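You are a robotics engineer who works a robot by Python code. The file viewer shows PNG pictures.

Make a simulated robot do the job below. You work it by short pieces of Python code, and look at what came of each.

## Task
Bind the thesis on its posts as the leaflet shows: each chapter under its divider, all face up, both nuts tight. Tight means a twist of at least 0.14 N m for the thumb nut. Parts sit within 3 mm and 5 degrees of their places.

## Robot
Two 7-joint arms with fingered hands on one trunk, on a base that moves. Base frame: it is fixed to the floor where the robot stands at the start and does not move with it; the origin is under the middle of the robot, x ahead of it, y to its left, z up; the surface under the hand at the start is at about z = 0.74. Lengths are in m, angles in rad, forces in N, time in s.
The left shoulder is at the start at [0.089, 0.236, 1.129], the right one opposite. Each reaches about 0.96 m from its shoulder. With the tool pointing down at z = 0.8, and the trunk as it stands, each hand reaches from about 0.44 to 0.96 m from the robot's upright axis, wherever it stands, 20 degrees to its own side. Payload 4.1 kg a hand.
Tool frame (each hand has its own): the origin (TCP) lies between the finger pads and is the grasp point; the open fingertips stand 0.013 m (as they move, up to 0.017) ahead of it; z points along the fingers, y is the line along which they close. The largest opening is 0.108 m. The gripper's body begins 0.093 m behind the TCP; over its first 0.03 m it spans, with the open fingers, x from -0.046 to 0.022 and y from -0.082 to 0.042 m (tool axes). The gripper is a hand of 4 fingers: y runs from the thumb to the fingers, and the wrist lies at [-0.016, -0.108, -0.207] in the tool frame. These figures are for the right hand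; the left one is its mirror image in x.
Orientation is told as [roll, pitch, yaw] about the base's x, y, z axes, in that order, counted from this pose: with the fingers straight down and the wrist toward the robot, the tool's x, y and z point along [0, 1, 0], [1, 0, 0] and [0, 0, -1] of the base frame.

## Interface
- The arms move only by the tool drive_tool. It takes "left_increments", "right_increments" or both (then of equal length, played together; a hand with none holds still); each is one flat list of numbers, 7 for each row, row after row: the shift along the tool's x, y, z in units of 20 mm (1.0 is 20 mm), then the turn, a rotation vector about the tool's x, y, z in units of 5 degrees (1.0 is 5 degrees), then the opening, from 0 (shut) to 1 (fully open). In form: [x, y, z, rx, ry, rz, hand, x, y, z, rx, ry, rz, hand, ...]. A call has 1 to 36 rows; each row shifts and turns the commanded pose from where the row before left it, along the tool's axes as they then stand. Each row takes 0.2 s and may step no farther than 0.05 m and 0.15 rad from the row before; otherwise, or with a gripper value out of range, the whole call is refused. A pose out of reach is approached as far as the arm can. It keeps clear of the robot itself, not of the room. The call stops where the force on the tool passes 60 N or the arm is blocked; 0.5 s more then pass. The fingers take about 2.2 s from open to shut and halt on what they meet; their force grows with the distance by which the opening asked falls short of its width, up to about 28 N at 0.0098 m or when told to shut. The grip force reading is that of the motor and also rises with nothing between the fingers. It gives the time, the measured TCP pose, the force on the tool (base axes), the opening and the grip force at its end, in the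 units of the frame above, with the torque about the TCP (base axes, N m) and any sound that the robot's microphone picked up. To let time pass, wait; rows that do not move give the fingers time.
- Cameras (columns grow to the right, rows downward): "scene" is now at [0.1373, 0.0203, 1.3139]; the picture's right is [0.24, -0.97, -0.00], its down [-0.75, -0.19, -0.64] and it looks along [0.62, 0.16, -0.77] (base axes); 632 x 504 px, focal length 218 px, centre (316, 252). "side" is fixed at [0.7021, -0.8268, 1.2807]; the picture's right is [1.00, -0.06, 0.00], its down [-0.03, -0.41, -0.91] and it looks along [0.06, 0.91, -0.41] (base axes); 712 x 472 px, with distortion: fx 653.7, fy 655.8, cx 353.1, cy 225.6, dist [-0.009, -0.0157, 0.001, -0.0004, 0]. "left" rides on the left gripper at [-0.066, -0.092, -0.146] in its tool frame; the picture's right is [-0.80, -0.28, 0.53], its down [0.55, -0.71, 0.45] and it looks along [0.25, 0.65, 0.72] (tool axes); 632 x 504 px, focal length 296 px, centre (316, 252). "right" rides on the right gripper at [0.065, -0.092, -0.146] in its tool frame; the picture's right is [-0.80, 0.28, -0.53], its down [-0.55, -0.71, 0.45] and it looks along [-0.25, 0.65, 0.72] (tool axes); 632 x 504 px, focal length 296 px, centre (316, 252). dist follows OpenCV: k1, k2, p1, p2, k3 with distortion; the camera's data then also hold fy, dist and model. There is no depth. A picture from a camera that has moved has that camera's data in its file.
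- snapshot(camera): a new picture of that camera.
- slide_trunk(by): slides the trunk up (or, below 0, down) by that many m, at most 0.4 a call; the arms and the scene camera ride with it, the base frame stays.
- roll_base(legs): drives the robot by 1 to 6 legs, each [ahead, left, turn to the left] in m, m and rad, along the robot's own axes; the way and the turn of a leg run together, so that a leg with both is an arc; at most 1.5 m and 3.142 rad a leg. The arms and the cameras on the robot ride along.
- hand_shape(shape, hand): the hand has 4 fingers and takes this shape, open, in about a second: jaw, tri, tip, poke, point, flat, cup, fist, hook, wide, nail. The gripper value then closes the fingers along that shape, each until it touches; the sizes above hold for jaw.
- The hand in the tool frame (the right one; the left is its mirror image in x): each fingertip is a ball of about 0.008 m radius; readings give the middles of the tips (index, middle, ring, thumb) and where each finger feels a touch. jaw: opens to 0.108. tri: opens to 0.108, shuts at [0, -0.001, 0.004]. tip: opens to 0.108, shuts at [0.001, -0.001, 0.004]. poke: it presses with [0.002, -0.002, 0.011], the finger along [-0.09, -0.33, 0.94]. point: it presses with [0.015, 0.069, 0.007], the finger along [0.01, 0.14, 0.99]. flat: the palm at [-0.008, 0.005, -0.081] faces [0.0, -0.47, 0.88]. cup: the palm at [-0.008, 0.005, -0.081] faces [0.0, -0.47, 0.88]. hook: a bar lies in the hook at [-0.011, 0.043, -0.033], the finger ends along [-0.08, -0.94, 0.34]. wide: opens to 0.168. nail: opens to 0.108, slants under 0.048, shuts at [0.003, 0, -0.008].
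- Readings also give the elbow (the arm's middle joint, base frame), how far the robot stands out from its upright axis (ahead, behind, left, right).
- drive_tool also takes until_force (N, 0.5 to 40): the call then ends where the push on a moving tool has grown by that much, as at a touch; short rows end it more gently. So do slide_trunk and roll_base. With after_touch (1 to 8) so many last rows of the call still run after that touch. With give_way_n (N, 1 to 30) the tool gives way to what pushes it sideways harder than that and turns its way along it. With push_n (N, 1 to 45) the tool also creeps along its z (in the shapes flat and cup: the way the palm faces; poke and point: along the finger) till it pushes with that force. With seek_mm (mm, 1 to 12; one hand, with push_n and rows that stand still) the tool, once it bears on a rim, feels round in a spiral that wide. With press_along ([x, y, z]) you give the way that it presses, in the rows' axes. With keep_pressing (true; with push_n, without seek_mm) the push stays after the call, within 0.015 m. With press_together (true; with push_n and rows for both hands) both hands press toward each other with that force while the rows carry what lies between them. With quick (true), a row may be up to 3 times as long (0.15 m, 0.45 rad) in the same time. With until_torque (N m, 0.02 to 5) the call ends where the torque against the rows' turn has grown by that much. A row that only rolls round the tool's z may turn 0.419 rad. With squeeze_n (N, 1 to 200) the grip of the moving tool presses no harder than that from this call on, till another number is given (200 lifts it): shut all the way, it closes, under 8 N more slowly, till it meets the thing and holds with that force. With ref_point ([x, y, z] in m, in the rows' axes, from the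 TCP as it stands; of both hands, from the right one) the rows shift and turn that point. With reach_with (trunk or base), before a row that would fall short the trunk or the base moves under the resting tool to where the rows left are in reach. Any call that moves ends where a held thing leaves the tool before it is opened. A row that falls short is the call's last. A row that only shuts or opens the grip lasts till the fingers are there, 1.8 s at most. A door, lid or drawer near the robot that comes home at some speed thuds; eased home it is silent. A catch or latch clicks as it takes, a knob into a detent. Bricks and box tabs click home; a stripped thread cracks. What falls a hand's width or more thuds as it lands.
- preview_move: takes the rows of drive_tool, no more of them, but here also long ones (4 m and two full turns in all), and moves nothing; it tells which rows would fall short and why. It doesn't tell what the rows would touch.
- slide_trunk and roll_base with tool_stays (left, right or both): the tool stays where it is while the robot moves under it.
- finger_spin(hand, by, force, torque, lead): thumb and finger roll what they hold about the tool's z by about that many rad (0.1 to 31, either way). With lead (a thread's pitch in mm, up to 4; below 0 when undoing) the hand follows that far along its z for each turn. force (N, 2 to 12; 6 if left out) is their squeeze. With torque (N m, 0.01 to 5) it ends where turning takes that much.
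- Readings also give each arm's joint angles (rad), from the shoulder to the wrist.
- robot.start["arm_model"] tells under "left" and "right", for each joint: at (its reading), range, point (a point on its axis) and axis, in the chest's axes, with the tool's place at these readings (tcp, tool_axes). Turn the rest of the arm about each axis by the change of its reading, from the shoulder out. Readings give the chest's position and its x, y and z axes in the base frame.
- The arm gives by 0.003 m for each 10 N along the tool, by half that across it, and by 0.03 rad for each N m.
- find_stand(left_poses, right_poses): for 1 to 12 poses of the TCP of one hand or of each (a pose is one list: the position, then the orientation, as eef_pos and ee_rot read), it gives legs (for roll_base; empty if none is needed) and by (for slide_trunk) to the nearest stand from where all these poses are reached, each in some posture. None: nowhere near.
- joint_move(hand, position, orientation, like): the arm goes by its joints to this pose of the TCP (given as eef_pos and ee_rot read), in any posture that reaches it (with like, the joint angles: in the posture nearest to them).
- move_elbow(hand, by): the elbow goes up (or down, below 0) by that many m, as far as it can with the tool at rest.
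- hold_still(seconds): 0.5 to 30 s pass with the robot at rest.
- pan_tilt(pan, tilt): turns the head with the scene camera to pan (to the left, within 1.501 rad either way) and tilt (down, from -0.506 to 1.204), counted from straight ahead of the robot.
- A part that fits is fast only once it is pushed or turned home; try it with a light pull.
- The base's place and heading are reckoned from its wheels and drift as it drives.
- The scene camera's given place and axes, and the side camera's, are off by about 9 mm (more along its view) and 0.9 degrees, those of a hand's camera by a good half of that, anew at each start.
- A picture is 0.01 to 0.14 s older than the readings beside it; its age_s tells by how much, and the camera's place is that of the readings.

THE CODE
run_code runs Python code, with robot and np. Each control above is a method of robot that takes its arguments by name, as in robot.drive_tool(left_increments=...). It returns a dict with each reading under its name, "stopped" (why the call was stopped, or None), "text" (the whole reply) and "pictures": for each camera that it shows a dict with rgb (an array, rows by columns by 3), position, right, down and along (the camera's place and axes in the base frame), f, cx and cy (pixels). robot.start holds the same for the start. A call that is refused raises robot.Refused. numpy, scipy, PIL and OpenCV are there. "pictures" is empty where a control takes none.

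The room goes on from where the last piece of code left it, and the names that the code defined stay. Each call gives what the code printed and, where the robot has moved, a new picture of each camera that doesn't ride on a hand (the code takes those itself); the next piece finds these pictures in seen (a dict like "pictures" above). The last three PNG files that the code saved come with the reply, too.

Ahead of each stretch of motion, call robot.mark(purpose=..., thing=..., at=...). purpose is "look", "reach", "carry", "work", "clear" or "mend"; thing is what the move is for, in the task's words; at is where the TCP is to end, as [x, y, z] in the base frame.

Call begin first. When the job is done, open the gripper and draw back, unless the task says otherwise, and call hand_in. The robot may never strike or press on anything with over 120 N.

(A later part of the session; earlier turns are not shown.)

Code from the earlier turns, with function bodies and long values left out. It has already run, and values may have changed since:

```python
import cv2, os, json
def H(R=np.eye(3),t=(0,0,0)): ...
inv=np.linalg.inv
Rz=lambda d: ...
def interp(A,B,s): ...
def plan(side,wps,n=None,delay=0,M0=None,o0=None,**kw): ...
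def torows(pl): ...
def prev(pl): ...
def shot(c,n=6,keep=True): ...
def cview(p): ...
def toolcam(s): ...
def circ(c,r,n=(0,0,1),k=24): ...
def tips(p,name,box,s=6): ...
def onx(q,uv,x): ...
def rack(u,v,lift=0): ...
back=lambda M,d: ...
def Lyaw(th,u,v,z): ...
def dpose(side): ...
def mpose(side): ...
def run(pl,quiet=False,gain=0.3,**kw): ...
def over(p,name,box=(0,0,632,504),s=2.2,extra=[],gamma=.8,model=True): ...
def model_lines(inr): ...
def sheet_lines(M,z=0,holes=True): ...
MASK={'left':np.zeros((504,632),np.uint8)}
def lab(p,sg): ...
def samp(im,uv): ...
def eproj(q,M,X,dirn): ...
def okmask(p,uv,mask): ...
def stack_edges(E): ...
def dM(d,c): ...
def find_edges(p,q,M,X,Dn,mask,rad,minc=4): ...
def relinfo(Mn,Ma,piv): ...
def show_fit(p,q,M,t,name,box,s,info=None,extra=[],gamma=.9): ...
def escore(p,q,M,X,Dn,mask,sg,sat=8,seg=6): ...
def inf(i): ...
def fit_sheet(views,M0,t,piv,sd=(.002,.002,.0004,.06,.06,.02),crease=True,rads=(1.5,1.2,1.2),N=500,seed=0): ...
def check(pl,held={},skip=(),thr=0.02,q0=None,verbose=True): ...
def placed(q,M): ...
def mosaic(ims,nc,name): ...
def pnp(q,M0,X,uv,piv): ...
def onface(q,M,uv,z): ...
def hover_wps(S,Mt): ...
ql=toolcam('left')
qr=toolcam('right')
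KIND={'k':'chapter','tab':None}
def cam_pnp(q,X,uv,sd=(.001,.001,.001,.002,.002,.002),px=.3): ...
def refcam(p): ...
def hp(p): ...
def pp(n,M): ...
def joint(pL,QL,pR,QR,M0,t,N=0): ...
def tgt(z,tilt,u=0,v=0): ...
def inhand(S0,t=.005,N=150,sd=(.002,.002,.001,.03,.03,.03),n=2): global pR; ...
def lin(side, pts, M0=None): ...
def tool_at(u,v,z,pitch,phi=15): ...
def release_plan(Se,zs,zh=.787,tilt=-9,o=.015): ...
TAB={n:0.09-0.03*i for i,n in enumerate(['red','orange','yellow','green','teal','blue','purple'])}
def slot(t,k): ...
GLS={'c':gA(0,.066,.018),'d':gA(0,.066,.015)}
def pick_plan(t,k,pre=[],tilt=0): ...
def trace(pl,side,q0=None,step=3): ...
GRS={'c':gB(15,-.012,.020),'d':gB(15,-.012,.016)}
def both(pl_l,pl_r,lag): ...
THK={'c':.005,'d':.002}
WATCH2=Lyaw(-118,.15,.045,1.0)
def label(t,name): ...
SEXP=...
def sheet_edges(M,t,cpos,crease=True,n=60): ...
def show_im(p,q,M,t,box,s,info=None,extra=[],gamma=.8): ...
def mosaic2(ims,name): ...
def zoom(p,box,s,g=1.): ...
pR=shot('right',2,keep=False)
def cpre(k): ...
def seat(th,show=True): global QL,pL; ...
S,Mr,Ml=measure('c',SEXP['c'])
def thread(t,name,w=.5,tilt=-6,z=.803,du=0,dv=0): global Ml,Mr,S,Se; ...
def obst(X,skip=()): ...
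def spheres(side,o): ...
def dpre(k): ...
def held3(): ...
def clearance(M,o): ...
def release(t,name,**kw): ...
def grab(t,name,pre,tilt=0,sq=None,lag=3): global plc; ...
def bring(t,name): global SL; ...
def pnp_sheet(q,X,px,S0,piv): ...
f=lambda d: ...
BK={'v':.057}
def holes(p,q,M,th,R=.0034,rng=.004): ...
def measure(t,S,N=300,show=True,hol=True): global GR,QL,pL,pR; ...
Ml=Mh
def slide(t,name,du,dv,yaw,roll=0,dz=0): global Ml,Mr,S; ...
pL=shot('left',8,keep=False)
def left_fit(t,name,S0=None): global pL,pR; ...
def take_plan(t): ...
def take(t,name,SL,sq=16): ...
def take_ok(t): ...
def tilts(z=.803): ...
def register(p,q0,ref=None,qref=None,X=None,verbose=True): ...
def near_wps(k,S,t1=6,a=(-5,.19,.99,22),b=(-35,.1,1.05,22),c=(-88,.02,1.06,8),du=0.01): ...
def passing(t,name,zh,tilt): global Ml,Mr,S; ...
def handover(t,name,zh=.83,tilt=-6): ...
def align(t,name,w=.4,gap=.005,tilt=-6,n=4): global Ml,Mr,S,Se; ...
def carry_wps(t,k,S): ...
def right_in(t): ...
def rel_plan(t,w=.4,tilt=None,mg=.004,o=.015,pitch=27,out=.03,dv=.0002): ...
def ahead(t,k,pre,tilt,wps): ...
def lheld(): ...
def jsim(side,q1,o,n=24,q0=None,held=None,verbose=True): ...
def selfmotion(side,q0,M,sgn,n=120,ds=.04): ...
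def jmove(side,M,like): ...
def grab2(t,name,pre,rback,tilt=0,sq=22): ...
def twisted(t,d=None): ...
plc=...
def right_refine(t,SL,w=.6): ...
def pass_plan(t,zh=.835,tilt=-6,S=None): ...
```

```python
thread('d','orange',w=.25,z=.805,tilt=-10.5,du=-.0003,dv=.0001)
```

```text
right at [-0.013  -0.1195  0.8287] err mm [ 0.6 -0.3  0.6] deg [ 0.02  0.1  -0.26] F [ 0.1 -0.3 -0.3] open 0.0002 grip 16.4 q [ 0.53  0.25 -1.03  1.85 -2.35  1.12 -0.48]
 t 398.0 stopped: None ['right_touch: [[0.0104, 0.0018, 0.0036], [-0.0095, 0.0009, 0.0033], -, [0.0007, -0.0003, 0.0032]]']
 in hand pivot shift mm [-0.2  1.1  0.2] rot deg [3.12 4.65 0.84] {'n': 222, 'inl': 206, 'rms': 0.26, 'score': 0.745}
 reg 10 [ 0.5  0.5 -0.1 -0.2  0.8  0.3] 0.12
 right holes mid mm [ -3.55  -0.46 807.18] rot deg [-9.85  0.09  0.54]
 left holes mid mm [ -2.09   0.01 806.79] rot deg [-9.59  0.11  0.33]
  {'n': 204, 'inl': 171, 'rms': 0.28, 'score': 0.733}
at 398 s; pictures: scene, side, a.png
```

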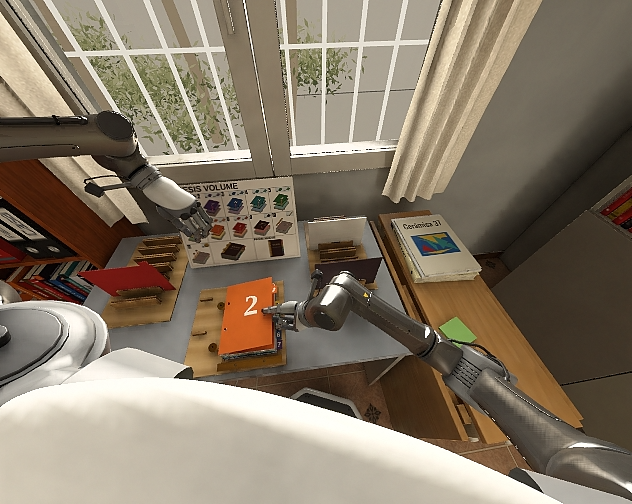

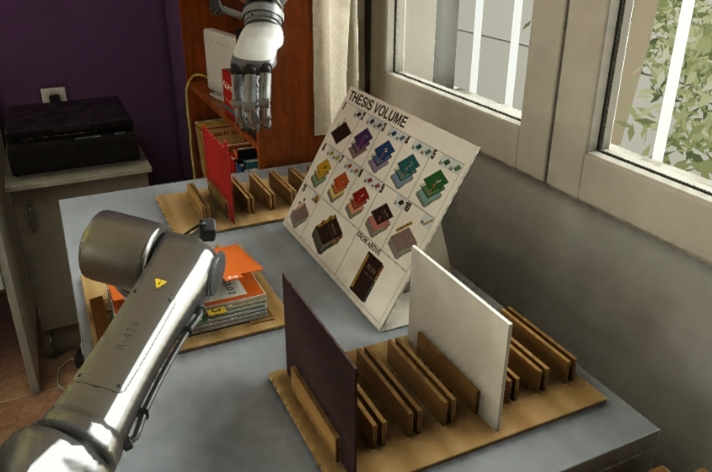

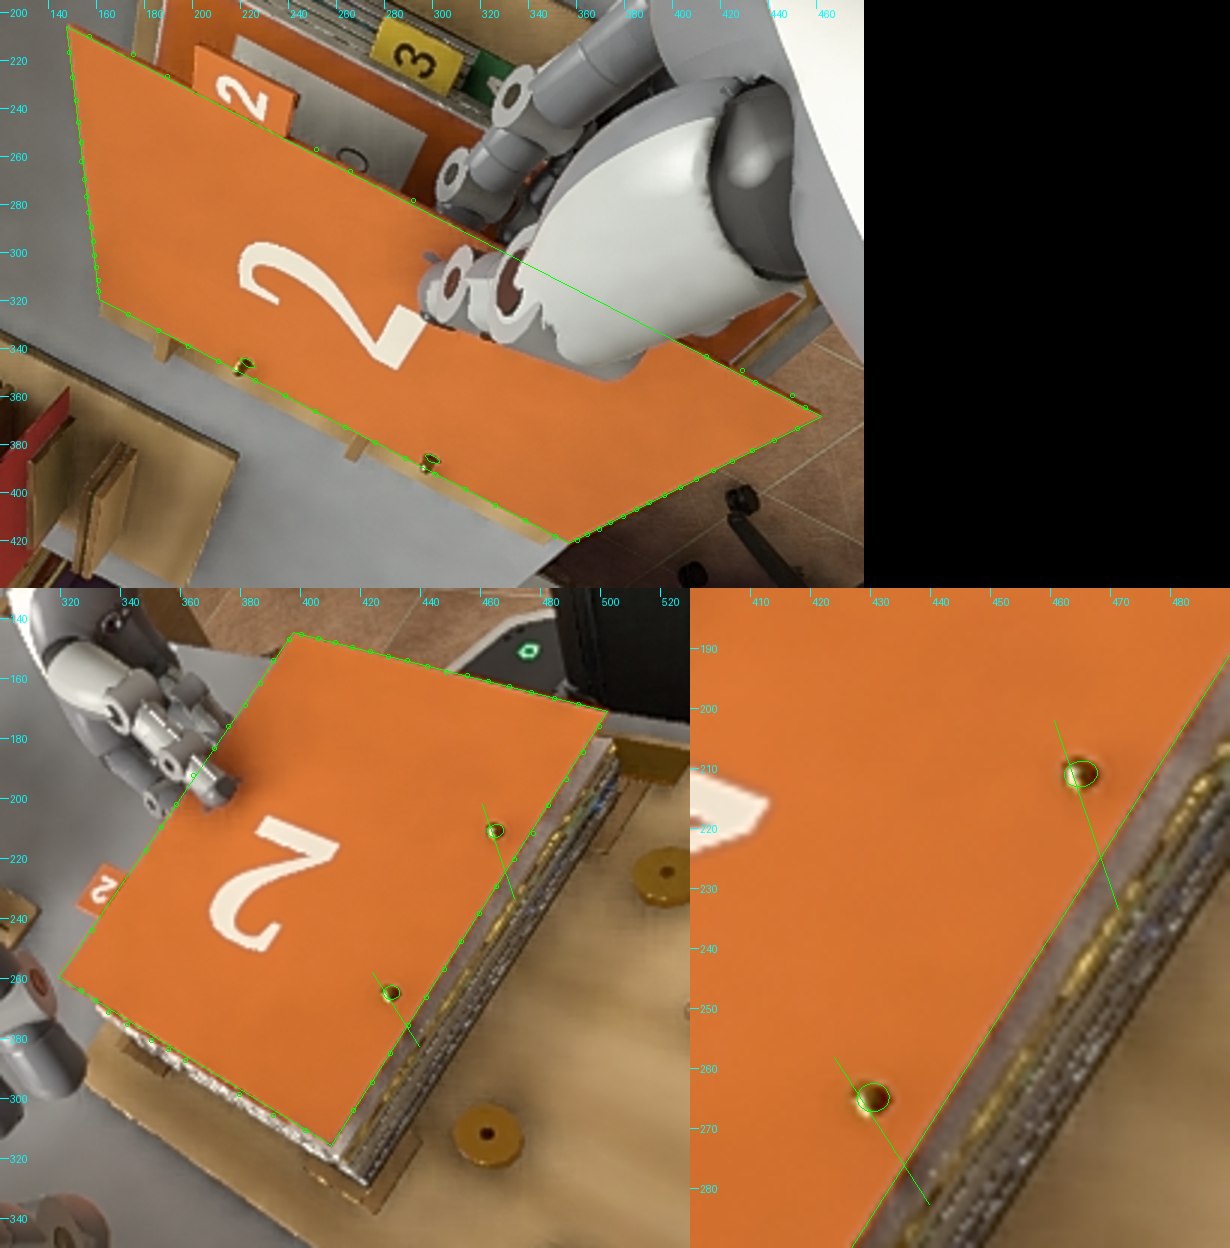

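```python
Ml=Ml.copy(); Mr=Mr.copy(); Ml[0,3]=Mr[0,3]=-.0021/.4   # full correction in u
release('d','orange',w=.3,tilt=-13,mg=.006,pitch=17,o=.014,out=.03)
pl={'left':pick_plan('c',4,pre=cpre(4))}; check(pl,thr=.05); prev(pl)
```

```text
zh 0.7981 A [-0.0123 -0.1175  0.8262] B [-0.0123 -0.1185  0.8251] rows 15 [10, 10, 9, 6, 7, 8, 9, 10, 9, 9, 10, 11, 16, 34, 50]
   right at [-0.0218 -0.1776  0.846 ] err mm [0.5 0.9 0.9] deg [-0.01 -0.15  0.06] F [ 0.4 -0.3 -0.3] open 0.0206 grip 0.0 q [ 0.74  0.3  -1.08  2.   -2.42  1.49 -0.28]
 t 402.6 stopped: None []
 reg 10 [ 0.8  0.4 -0.  -0.6  0.8  0.1] 0.12
 seat holes mid mm [ -0.56  -0.05 790.48] rot deg [ 0.37 -0.15 -0.12]
  {'n': 227, 'inl': 219, 'rms': 0.27, 'score': 0.722}
{'z': 0.7926000000000001, 'n': 12}
 rows 22 near: {'left c4': (-4, 21)} [('left', 'margin 0.09 err 0.0000')]
 preview: ['every row is in reach']
at 403 s; pictures: scene, side, a.png
```

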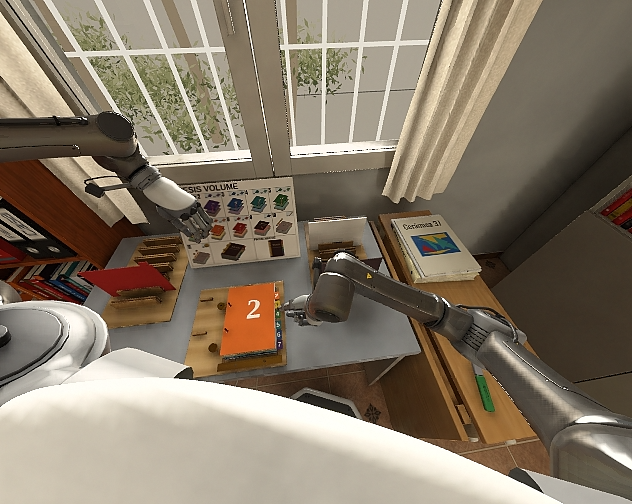

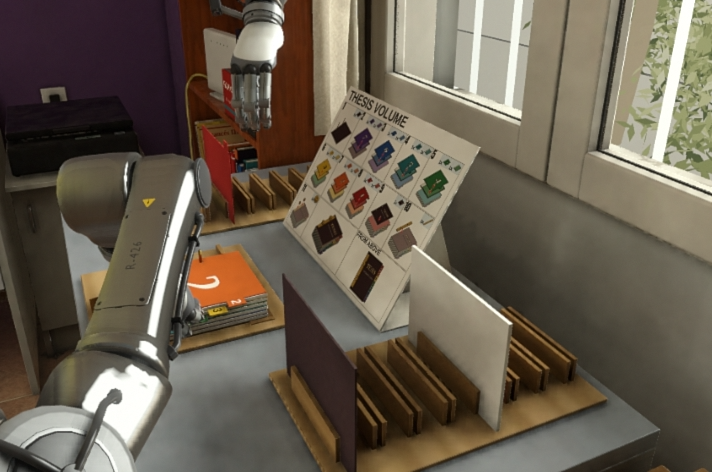

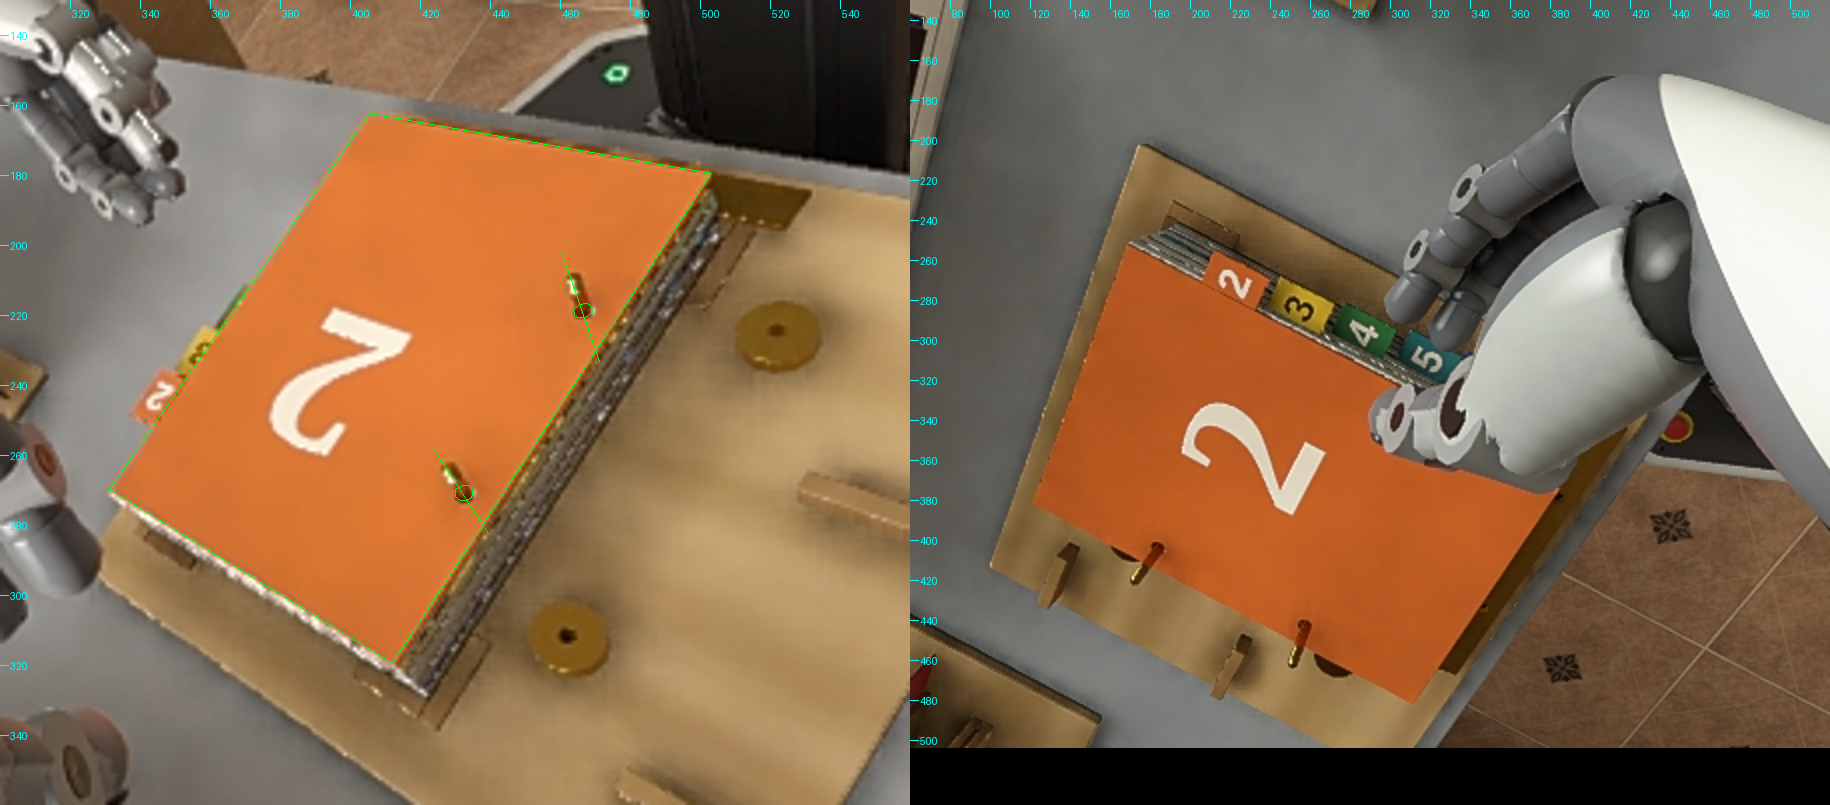

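```python
def left_fit(t,name,S0=None):
    global pL,pR
    KIND['k']='chapter' if (t=='c' and name!='cover') else 'plain'; KIND['tab']=TAB[name] if t=='d' else None
    th=THK[t] if KIND.get('thk') is None else KIND['thk']
    pL=shot('left',3,keep=False); pR=shot('right',3,keep=False); G=GLS[t]
    m=MASK['left'].copy(); cv2.fillPoly(m,[np.int32([(0,380),(175,385),(185,420),(130,504),(0,504)])],1)
    sh=lambda d:twisted(t,d)@H(t=(-.002,.001,-.0015))
    starts=[S0] if S0 is not None else [twisted(t),twisted(t,(-3,-7,-2)),sh((-1,-8,-12)),sh((1,-9,-17)),sh((-2,1,-12)),sh((-2,1,-19)),sh((-2.5,0,-26))][:7 if t=='c' else 2]
    fs=[fit_sheet([(pL,ql,m)],s0,th,G[:3,3],sd=(.002,.002,.001,.04,.04,.04),N=400,seed=i) for i,s0 in enumerate(starts)]
    S,info=max(fs,key=lambda f:f[1]['score']+f[1]['inl']/250); print(' left in hand',relinfo(inv(G),S,G[:3,3]),inf(info))
    show_fit(pL,ql,S,th,'a.png',(60,220,500,504),2.2,info)
    show_fit(pR,placed(qr,dpose('right')),dpose('left')@S,th,'b.png',(100,220,460,430),2.5)
    return S
if grab2('c','red',cpre(4),0,sq=22):
    S0=twisted('c',(-2,-5,-10)); plc=both(plan('left',carry_wps('c',4,S0)),right_in('c'),3); ok=lheld()
    for d in ((-2,0,-30),(-2,-7,-2)):
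        low,_=check(plc,held={'left':inv(twisted('c',d))},skip=('c4','rackC','desk'),thr=.04); ok&=min(v[0] for k,v in low.items() if k[0]=='left sheet')>.004
    if ok and 'every row is in reach' in prev(plc): bring('c','red')
```

```text
rows 22 near: {'left c4': (-4, 21)} [('left', 'margin 0.09 err 0.0000')]
 preview: ['every row is in reach']
   left at [ 0.2706 -0.4352  0.8753] err mm [ 0.7 -0.6 -0.5] deg [ 0.    0.11 -0.42] F [ 0.  -0.2  0. ] open 0.0013 grip 22.4 q [ 1.26  0.48 -1.46  1.53  0.69 -1.44  1.82]
 t 408.6 stopped: None ['left_touch: [[-0.0082, 0.0009, 0.0041], [0.0098, 0.0012, 0.0046], [0.0279, 0.0007, 0.0009], [-0.0016, -0.0039, 0.0029]]']
 rows 33 near: {'left sheet right': (38, 18)} [('left', 'margin 0.25 err 0.0000'), ('right', 'margin 0.38 err 0.0000')]
 rows 33 near: {'left sheet right': (9, 30)} [('left', 'margin 0.25 err 0.0000'), ('right', 'margin 0.38 err 0.0000')]
 preview: ['every row is in reach']
   left at [ 0.1109 -0.0898  1.0213] err mm [-0.4 -0.5  1.8] deg [ 0.16 -0.13  0.16] F [ 0.6  0.6 -1. ] open 0.0001 grip 21.7 q [ 0.99  1.46 -0.86  2.12  2.33 -1.42 -1.63]
   right at [ 0.1441 -0.1655  1.0703] err mm [-1.8 -2.2 -0.9] deg [0.07 0.16 0.13] F [ 0.2  0.  -0.3] open 0.0266 grip 0.1 q [ 1.49  0.33 -1.07  1.52 -1.87  1.1  -2.38]
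 t 415.7 stopped: None ['left_touch: [[-0.0079, 0.0024, 0.0042], [0.0089, -0.0005, 0.0044], [0.0258, -0.0026, -0.0009], [0.0005, -0.0038, 0.0027]]']
 left in hand pivot shift mm [-2.   0.4 -2.1] rot deg [-4.24 -8.29 -7.53] {'n': 231, 'inl': 217, 'rms': 0.23, 'score': 0.704}
at 416 s; pictures: scene, side, a.png, b.png
```

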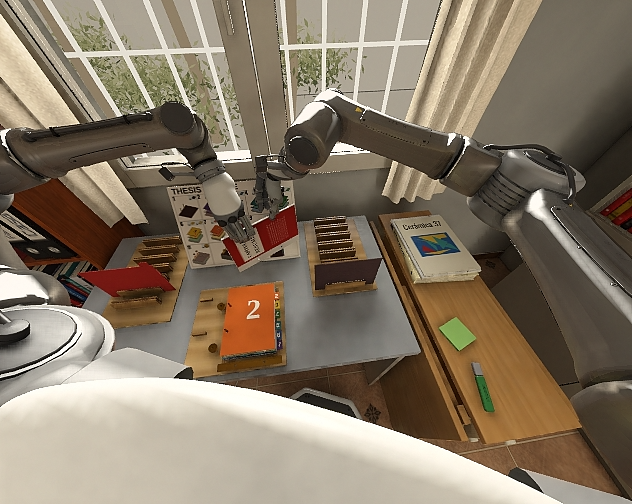

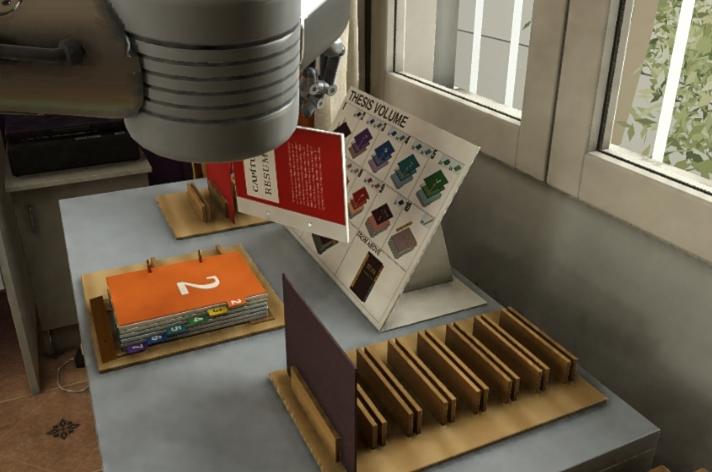

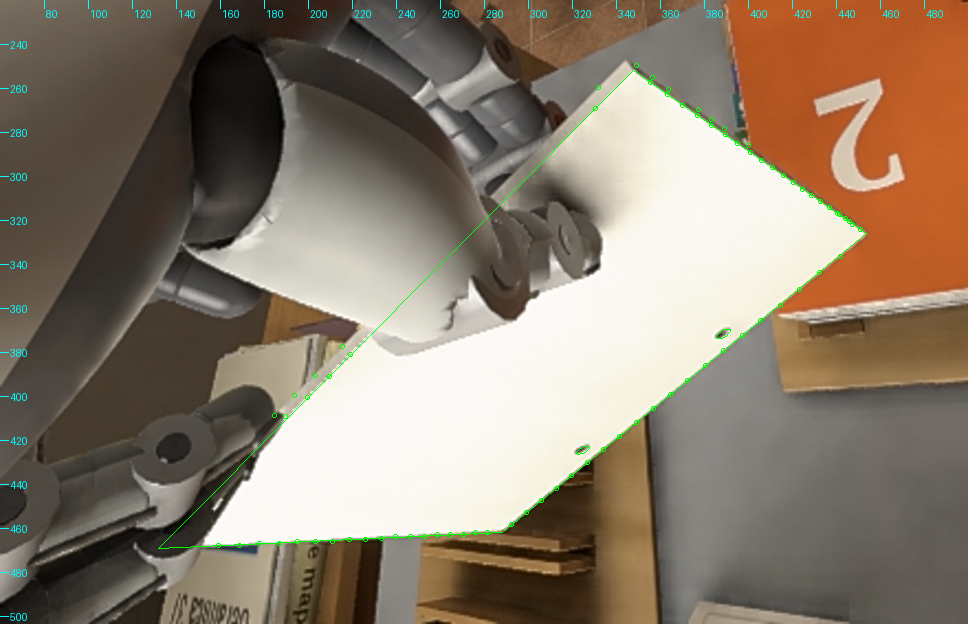

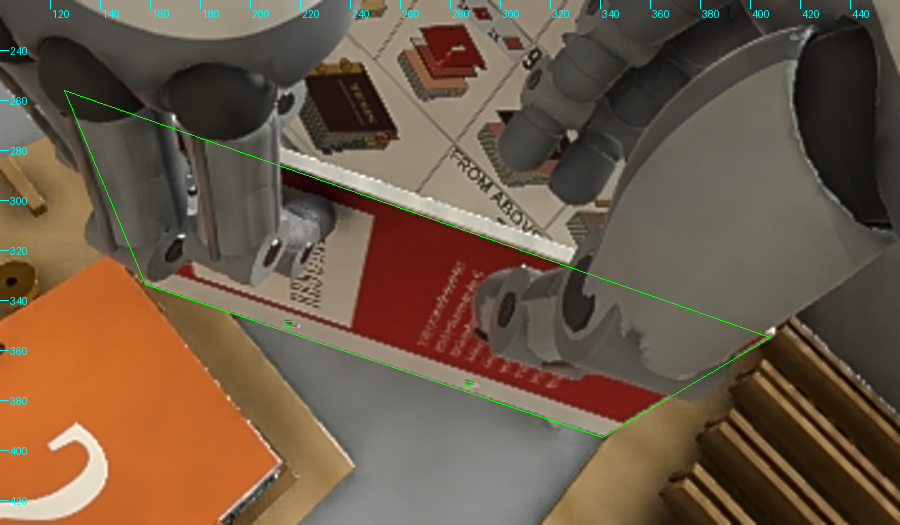

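```python
SEXP['c']=inv(GRS['c'])@dM(np.r_[.0002,.004,.0005,np.radians([-9.8,1,-1.2])],GRS['c'][:3,3])
def tilts(z=.807):
    Se=inv(dpose('right'))@interp(Ml,Mr,.4)
    return {tl:(round(float(clearance(tgt(z,tl)@inv(Se),.005)[0])*1000,1),round(float(clearance(tgt(z,tl)@inv(Se),.015)[0])*1000,1)) for tl in (-9,-10,-11,-12,-13,-14,-15)}
handover('c','red',zh=.834,tilt=-11.5)
```

```text
rows 6 near: {'hands ': (24, 5), 'left sheet right': (1, 5)} [('right', 'margin 0.56 err 0.0000')]
 preview: ['every row is in reach']
   right at [ 0.1464 -0.1512  1.022 ] err mm [ 0.1 -0.9 -1.4] deg [ 0.12  0.04 -0.01] F [-0.   0.4  0.2] open 0.0018 grip 16.7 q [ 1.45  0.29 -1.12  1.51 -1.95  1.04 -2.43]
 t 418.5 stopped: None ['left_touch: [[-0.0064, 0.0037, 0.0037], [0.0094, -0.0001, 0.004], [0.0258, -0.0021, -0.0007], [0.0003, -0.0031, 0.0031]]', 'right_touch: [[0.0118, 0.0025, 0.0033], [-0.0099, 0.0013, 0.0046], -, [0.0011, -0.0033, 0.0038]]']
 held True
 rows 28 near: {'right sheet left': (9, 2)} [('left', 'margin 0.37 err 0.0000'), ('right', 'margin 0.56 err 0.0000')]
 preview: ['every row is in reach']
   left at [0.1494 0.0449 0.9988] err mm [-0.6 -0.1 -1.2] deg [-0.05  0.03  0.24] F [ 0.5 -0.2 -0.2] open 0.0207 grip 0.0 q [ 0.82  1.78 -0.92  2.01  2.38 -1.18 -1.4 ]
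   right at [-0.0115 -0.118   0.8566] err mm [ 0.6 -0.3 -0.1] deg [-0.19 -0.06 -0.19] F [ 0.6 -0.7 -0.8] open 0.0011 grip 16.0 q [ 0.52  0.28 -1.02  1.8  -2.11  0.97 -0.58]
 t 425.8 stopped: None ['right_touch: [[0.0099, 0.0019, 0.0044], [-0.0091, 0.0027, 0.0045], -, [0.001, -0.0026, 0.0012]]']
 in hand pivot shift mm [0.8 6.4 0.7] rot deg [-6.24  1.89 -6.07] {'n': 459, 'inl': 442, 'rms': 0.25, 'score': 0.742}
 reg 10 [ 1.1 -0.9 -0.8  1.   2.4 -0.8] 0.1
 right holes mid mm [ 10.59   1.46 839.38] rot deg [-8.09  0.84 -4.95]
 left holes mid mm [ 10.71   0.9  837.64] rot deg [-7.78  0.52 -4.9 ]
  {'n': 414, 'inl': 307, 'rms': 0.47, 'score': 0.706}
 holes near [-28.27   5.11 838.66] far [ 51.82  -1.9  838.2 ] mid [ 11.78   1.61 838.43] yaw -5.01
{-9: (2.7, 0.2), -10: (4.9, 2.3), -11: (7.2, 4.5), -12: (9.5, 6.8), -13: (11.9, 9.1), -14: (14.2, 11.4), -15: (16.5, 13.8)}
at 426 s; pictures: scene, side, a.png
```

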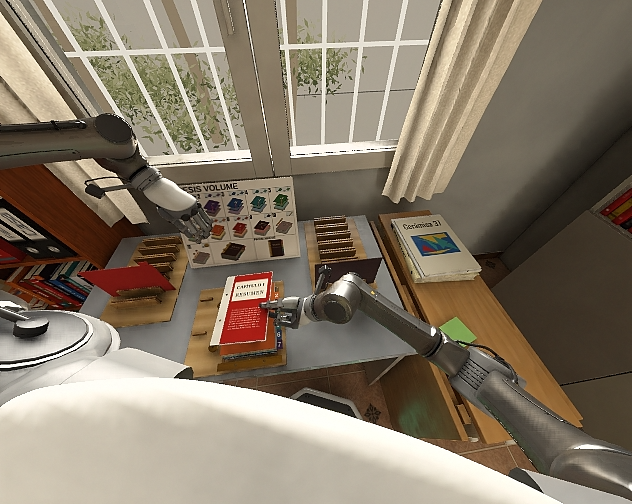

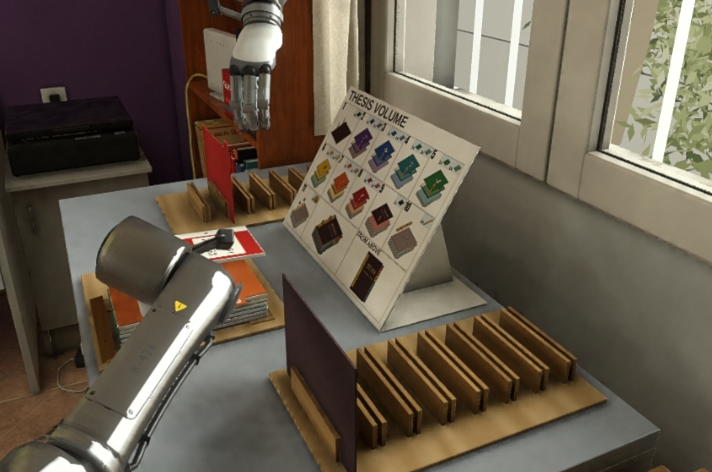

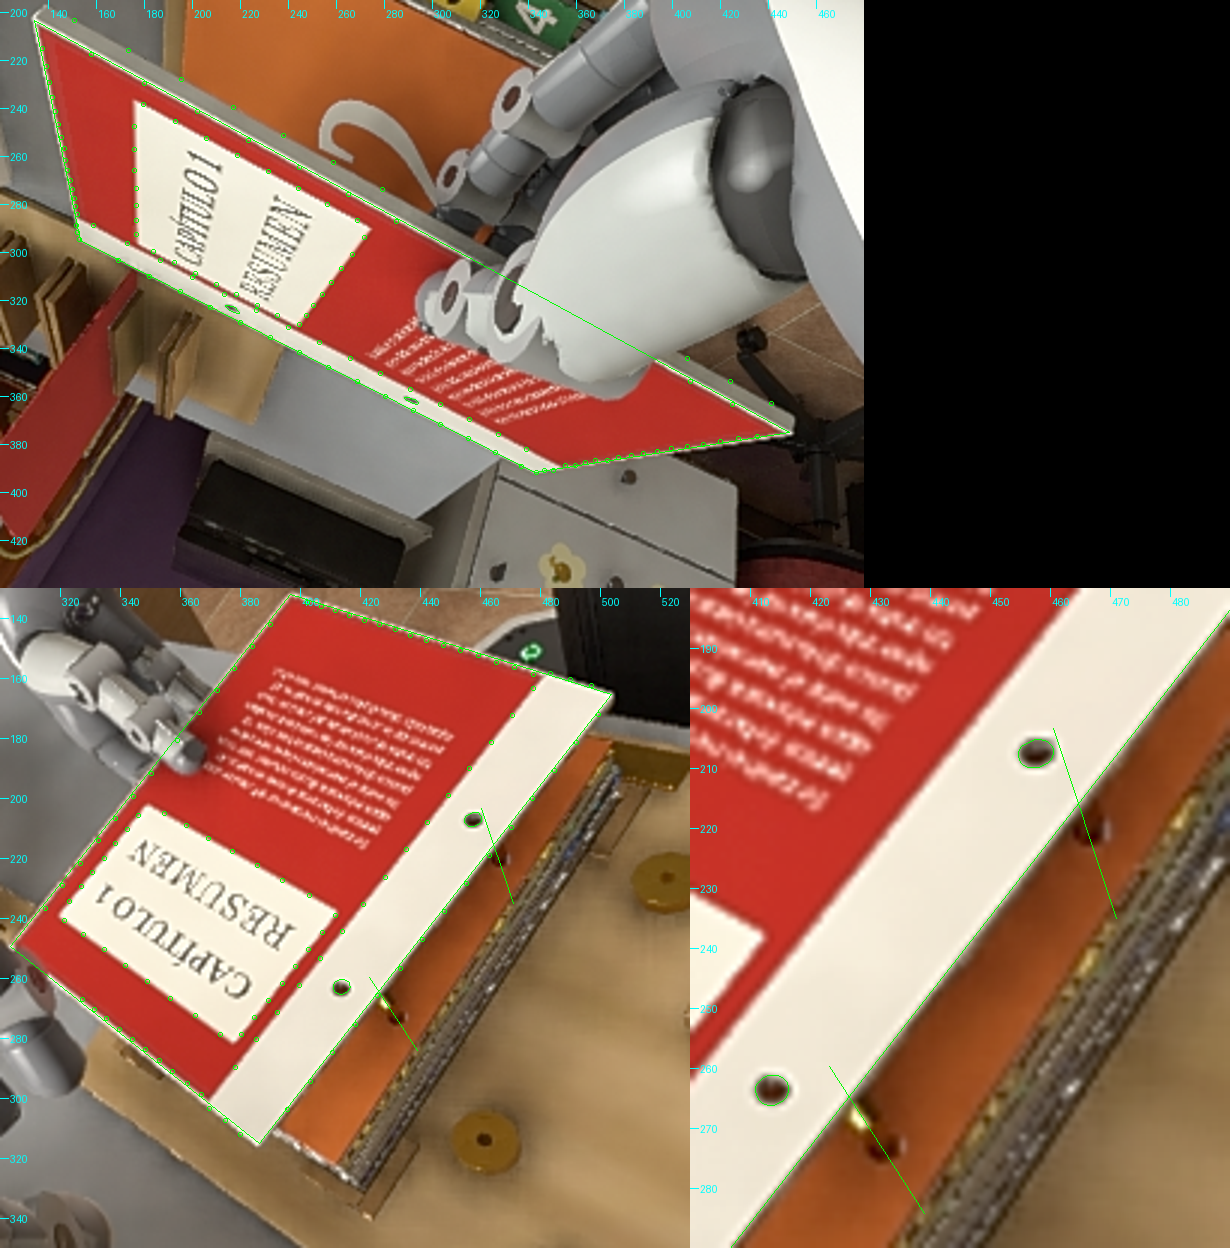

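```python
align('c','red',w=.35,tilt=-11,n=4)
```

```text
right at [-0.0125 -0.1197  0.846 ] err mm [0.4 0.1 0.7] deg [-0.04 -0.19 -0.04] F [-0.6 -0.5  0.5] open 0.0011 grip 15.7 q [ 0.57  0.29 -1.04  1.75 -2.05  1.   -0.67]
 t 427.5 stopped: None ['right_touch: [[0.0095, 0.0021, 0.0056], [-0.0097, 0.0018, 0.0048], -, [0.0014, -0.0026, 0.0022]]']
 in hand pivot shift mm [0.8 6.4 0.7] rot deg [-6.14  1.8  -6.13] {'n': 459, 'inl': 427, 'rms': 0.27, 'score': 0.756}
 reg 12 [ 1.1 -0.8 -0.9  0.7  2.1 -1.1] 0.09
 right holes mid mm [ -0.55   0.2  822.56] rot deg [-10.97  -0.04  -0.07]
 left holes mid mm [ -0.8   -0.74 821.41] rot deg [-10.8   -0.33  -0.06]
  {'n': 426, 'inl': 377, 'rms': 0.37, 'score': 0.728}
 holes near [-40.1   -0.25 821.85] far [ 40.12  -0.25 822.11] mid [  0.01  -0.25 821.98] yaw -0.00
at 427 s; pictures: scene, side, a.png
```

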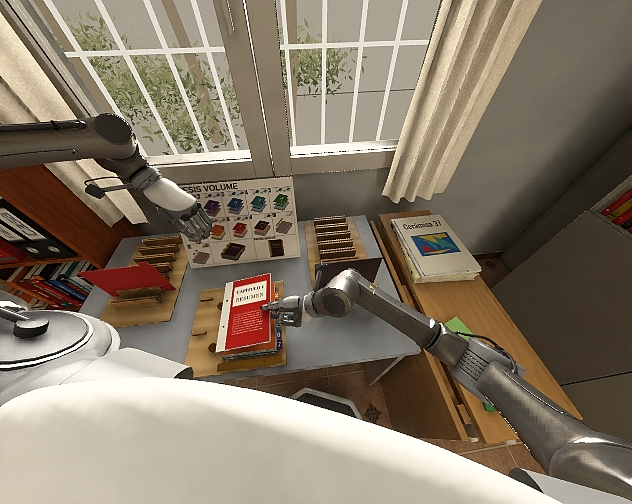

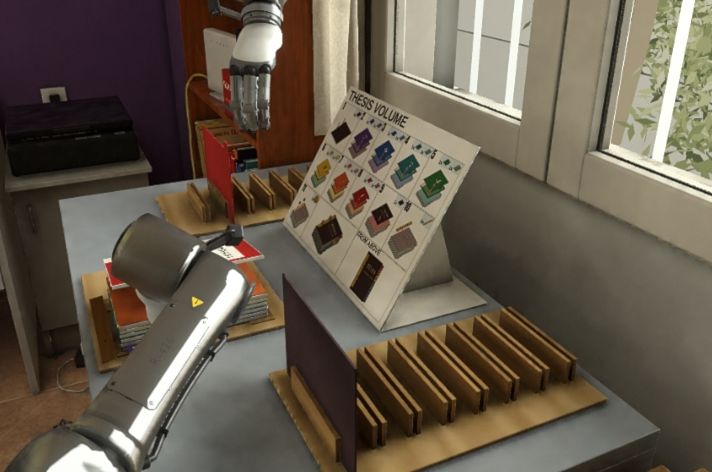

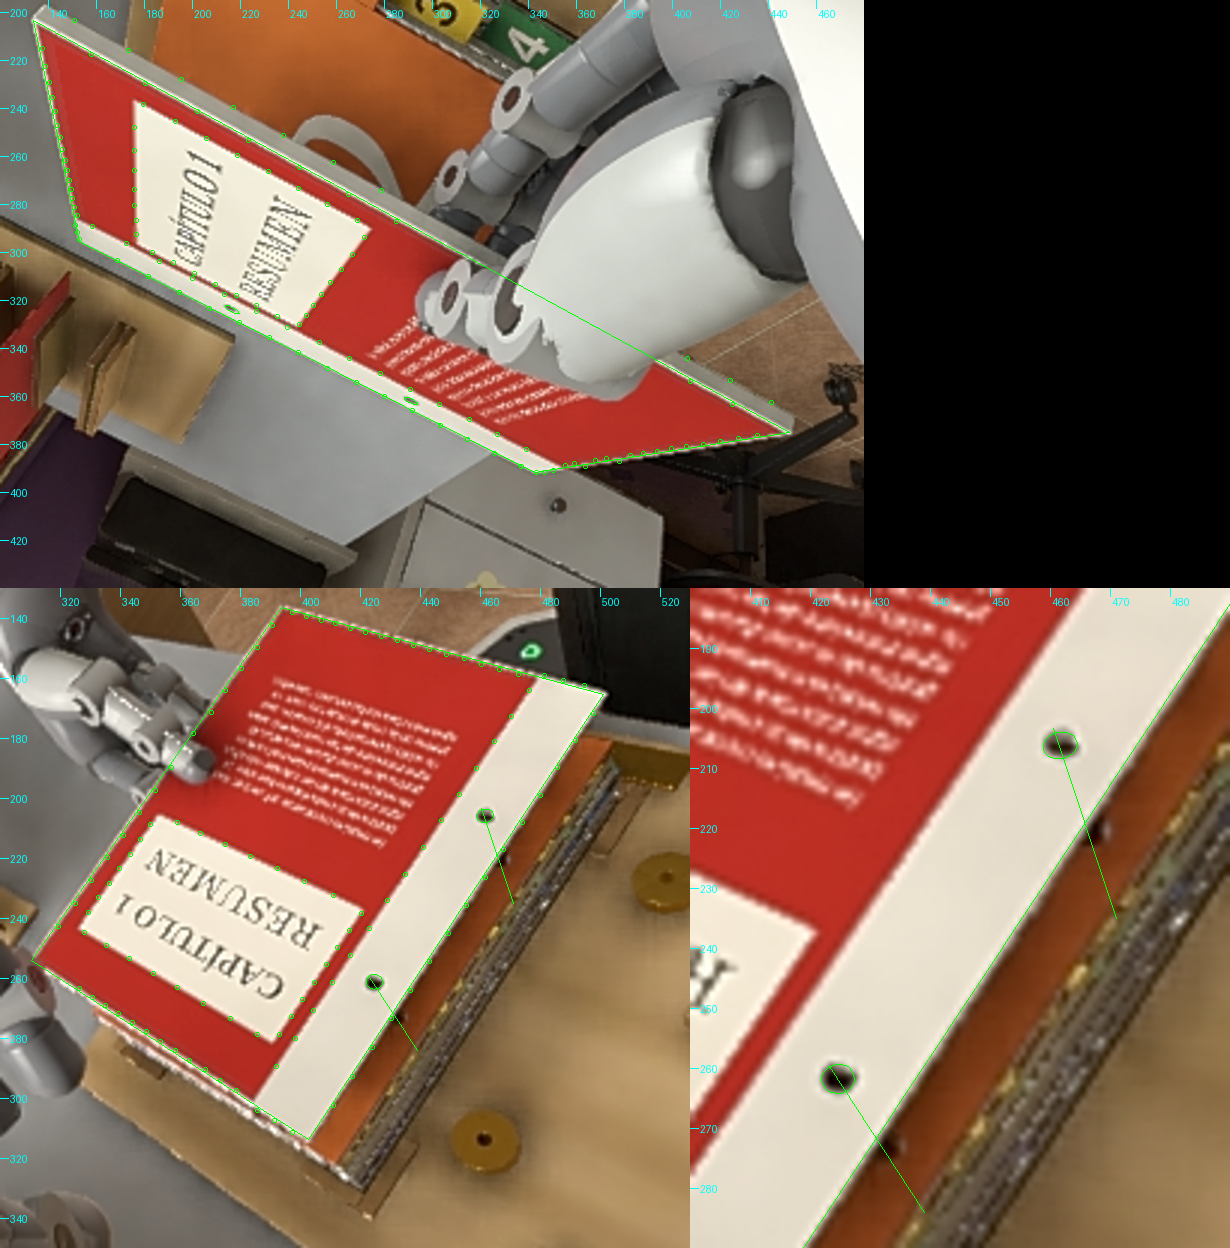

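```python
thread('c','red',w=.3,z=.8065,tilt=-11,du=.0004,dv=.0002)
```

```text
right at [-0.0138 -0.1202  0.83  ] err mm [-1.5 -0.7  0.1] deg [-0.11 -0.22 -0.14] F [ 0.4 -0.1  0. ] open 0.0012 grip 15.4 q [ 0.56  0.29 -1.05  1.72 -2.04  0.97 -0.71]
 t 429.6 stopped: None ['right_touch: [[0.0089, 0.003, 0.0054], [-0.0089, 0.0022, 0.0038], -, [0.0014, -0.0035, 0.0019]]']
 in hand pivot shift mm [0.8 6.4 0.7] rot deg [-6.03  1.97 -6.03] {'n': 459, 'inl': 434, 'rms': 0.27, 'score': 0.746}
 reg 10 [ 1.2 -0.9 -0.7  0.7  2.2 -1. ] 0.09
 right holes mid mm [ -0.13   0.04 807.08] rot deg [-10.94   0.28   0.09]
 left holes mid mm [ -0.78  -1.02 805.51] rot deg [-10.73  -0.12   0.1 ]
  {'n': 432, 'inl': 389, 'rms': 0.37, 'score': 0.709}
at 430 s; pictures: scene, side, a.png
```

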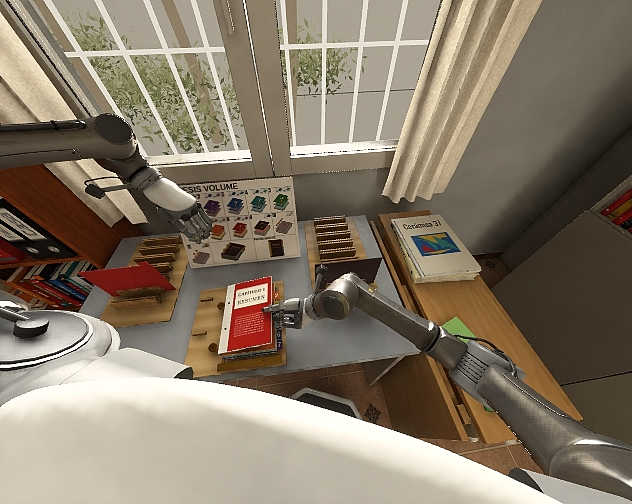

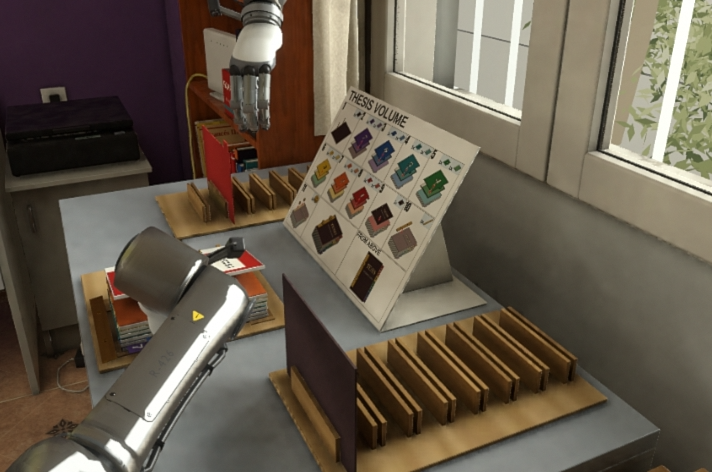

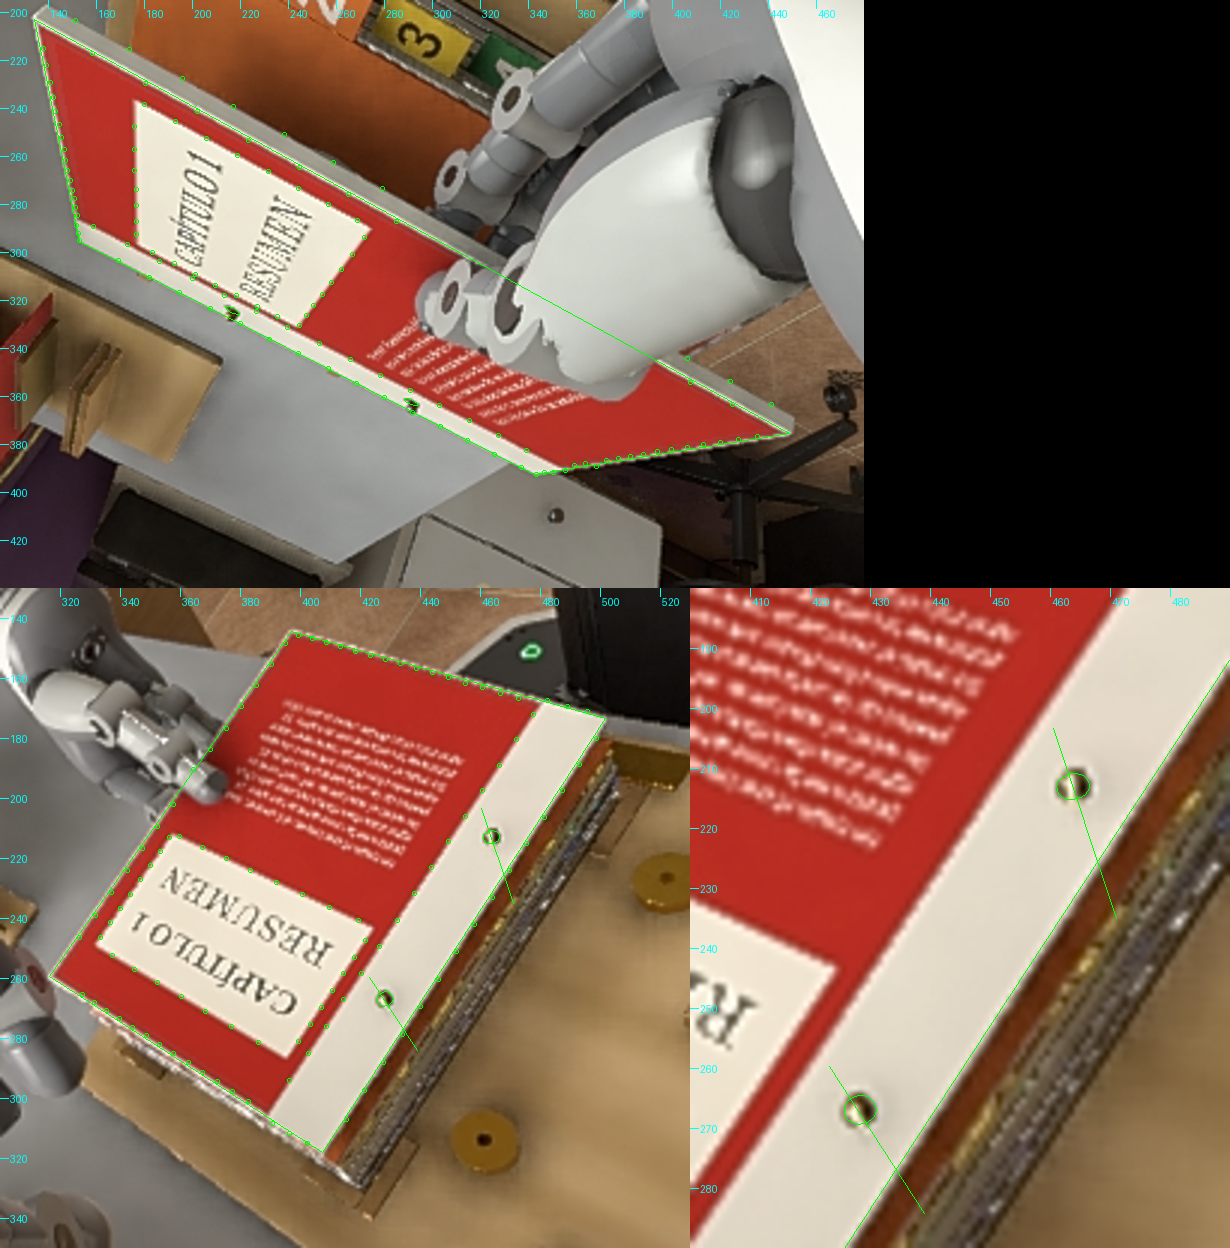

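```python
release('c','red',w=.4,tilt=-13.5,mg=.006,dv=0,pitch=22,o=.014)
ahead('d',1,[(Lyaw(-55,.16,.17,.98),.016)],0,lambda k,S:near_wps(k,S,t1=3,a=(-8,.225,1.0,20),b=(-45,.145,1.04,18),du=.012))
```

```text
zh 0.8026 A [-0.0123 -0.118   0.8319] B [-0.0123 -0.119   0.8261] rows 13 [10, 6, 8, 10, 10, 10, 10, 9, 10, 11, 16, 34, 50]
   right at [-0.0239 -0.1796  0.8469] err mm [-1.6 -0.7  0.8] deg [ 0.13 -0.02 -0.12] F [-0.   0.4 -0.4] open 0.0237 grip 0.1 q [ 0.77  0.33 -1.08  1.92 -2.22  1.41 -0.37]
 t 433.6 stopped: None []
 reg 10 [ 1.1 -0.8 -1.   0.6  2.3 -1.1] 0.12
 seat holes mid mm [ -1.07  -0.78 793.55] rot deg [ 0.48 -0.36 -0.2 ]
  {'n': 444, 'inl': 342, 'rms': 0.4, 'score': 0.69}
{'z': 0.7976000000000001, 'n': 13}
 rows 22 near: {'left d1': (-3, 21)} [('left', 'margin 0.12 err 0.0000')]
 preview: ['every row is in reach']
0 [ 0.81  1.78 -0.92  2.    2.38 -1.17 -1.39] 0.0 [-0.06  0.32  1.31]
3 [ 0.72  1.93 -0.98  2.02  2.45 -0.92 -1.28] 0.0 [-0.1   0.33  1.34]
6 [ 0.66  2.06 -1.06  2.05  2.5  -0.65 -1.12] 0.0 [-0.14  0.33  1.38]
9 [ 0.56  2.15 -1.11  2.11  2.44 -0.37 -0.82] 0.0 [-0.16  0.32  1.4 ]
12 [ 0.02  2.29 -0.83  2.2   2.27  0.05 -0.31] 0.0 [-0.13  0.28  1.45]
15 [-0.43  2.45 -0.59  2.19  2.62  0.32 -0.19] 0.0 [-0.08  0.21  1.48]
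18 [-0.76  2.39 -0.35  2.12  2.73  0.45 -0.23] 0.0 [-0.04  0.22  1.43]
21 [-0.85  2.38 -0.29  2.1   2.73  0.47 -0.23] 0.0 [-0.03  0.22  1.42]
 rows 28 near: {} [('left', 'margin 0.04 err 0.0000')]
27
 preview: ['every row is in reach']
at 434 s; pictures: scene, side, a.png
```

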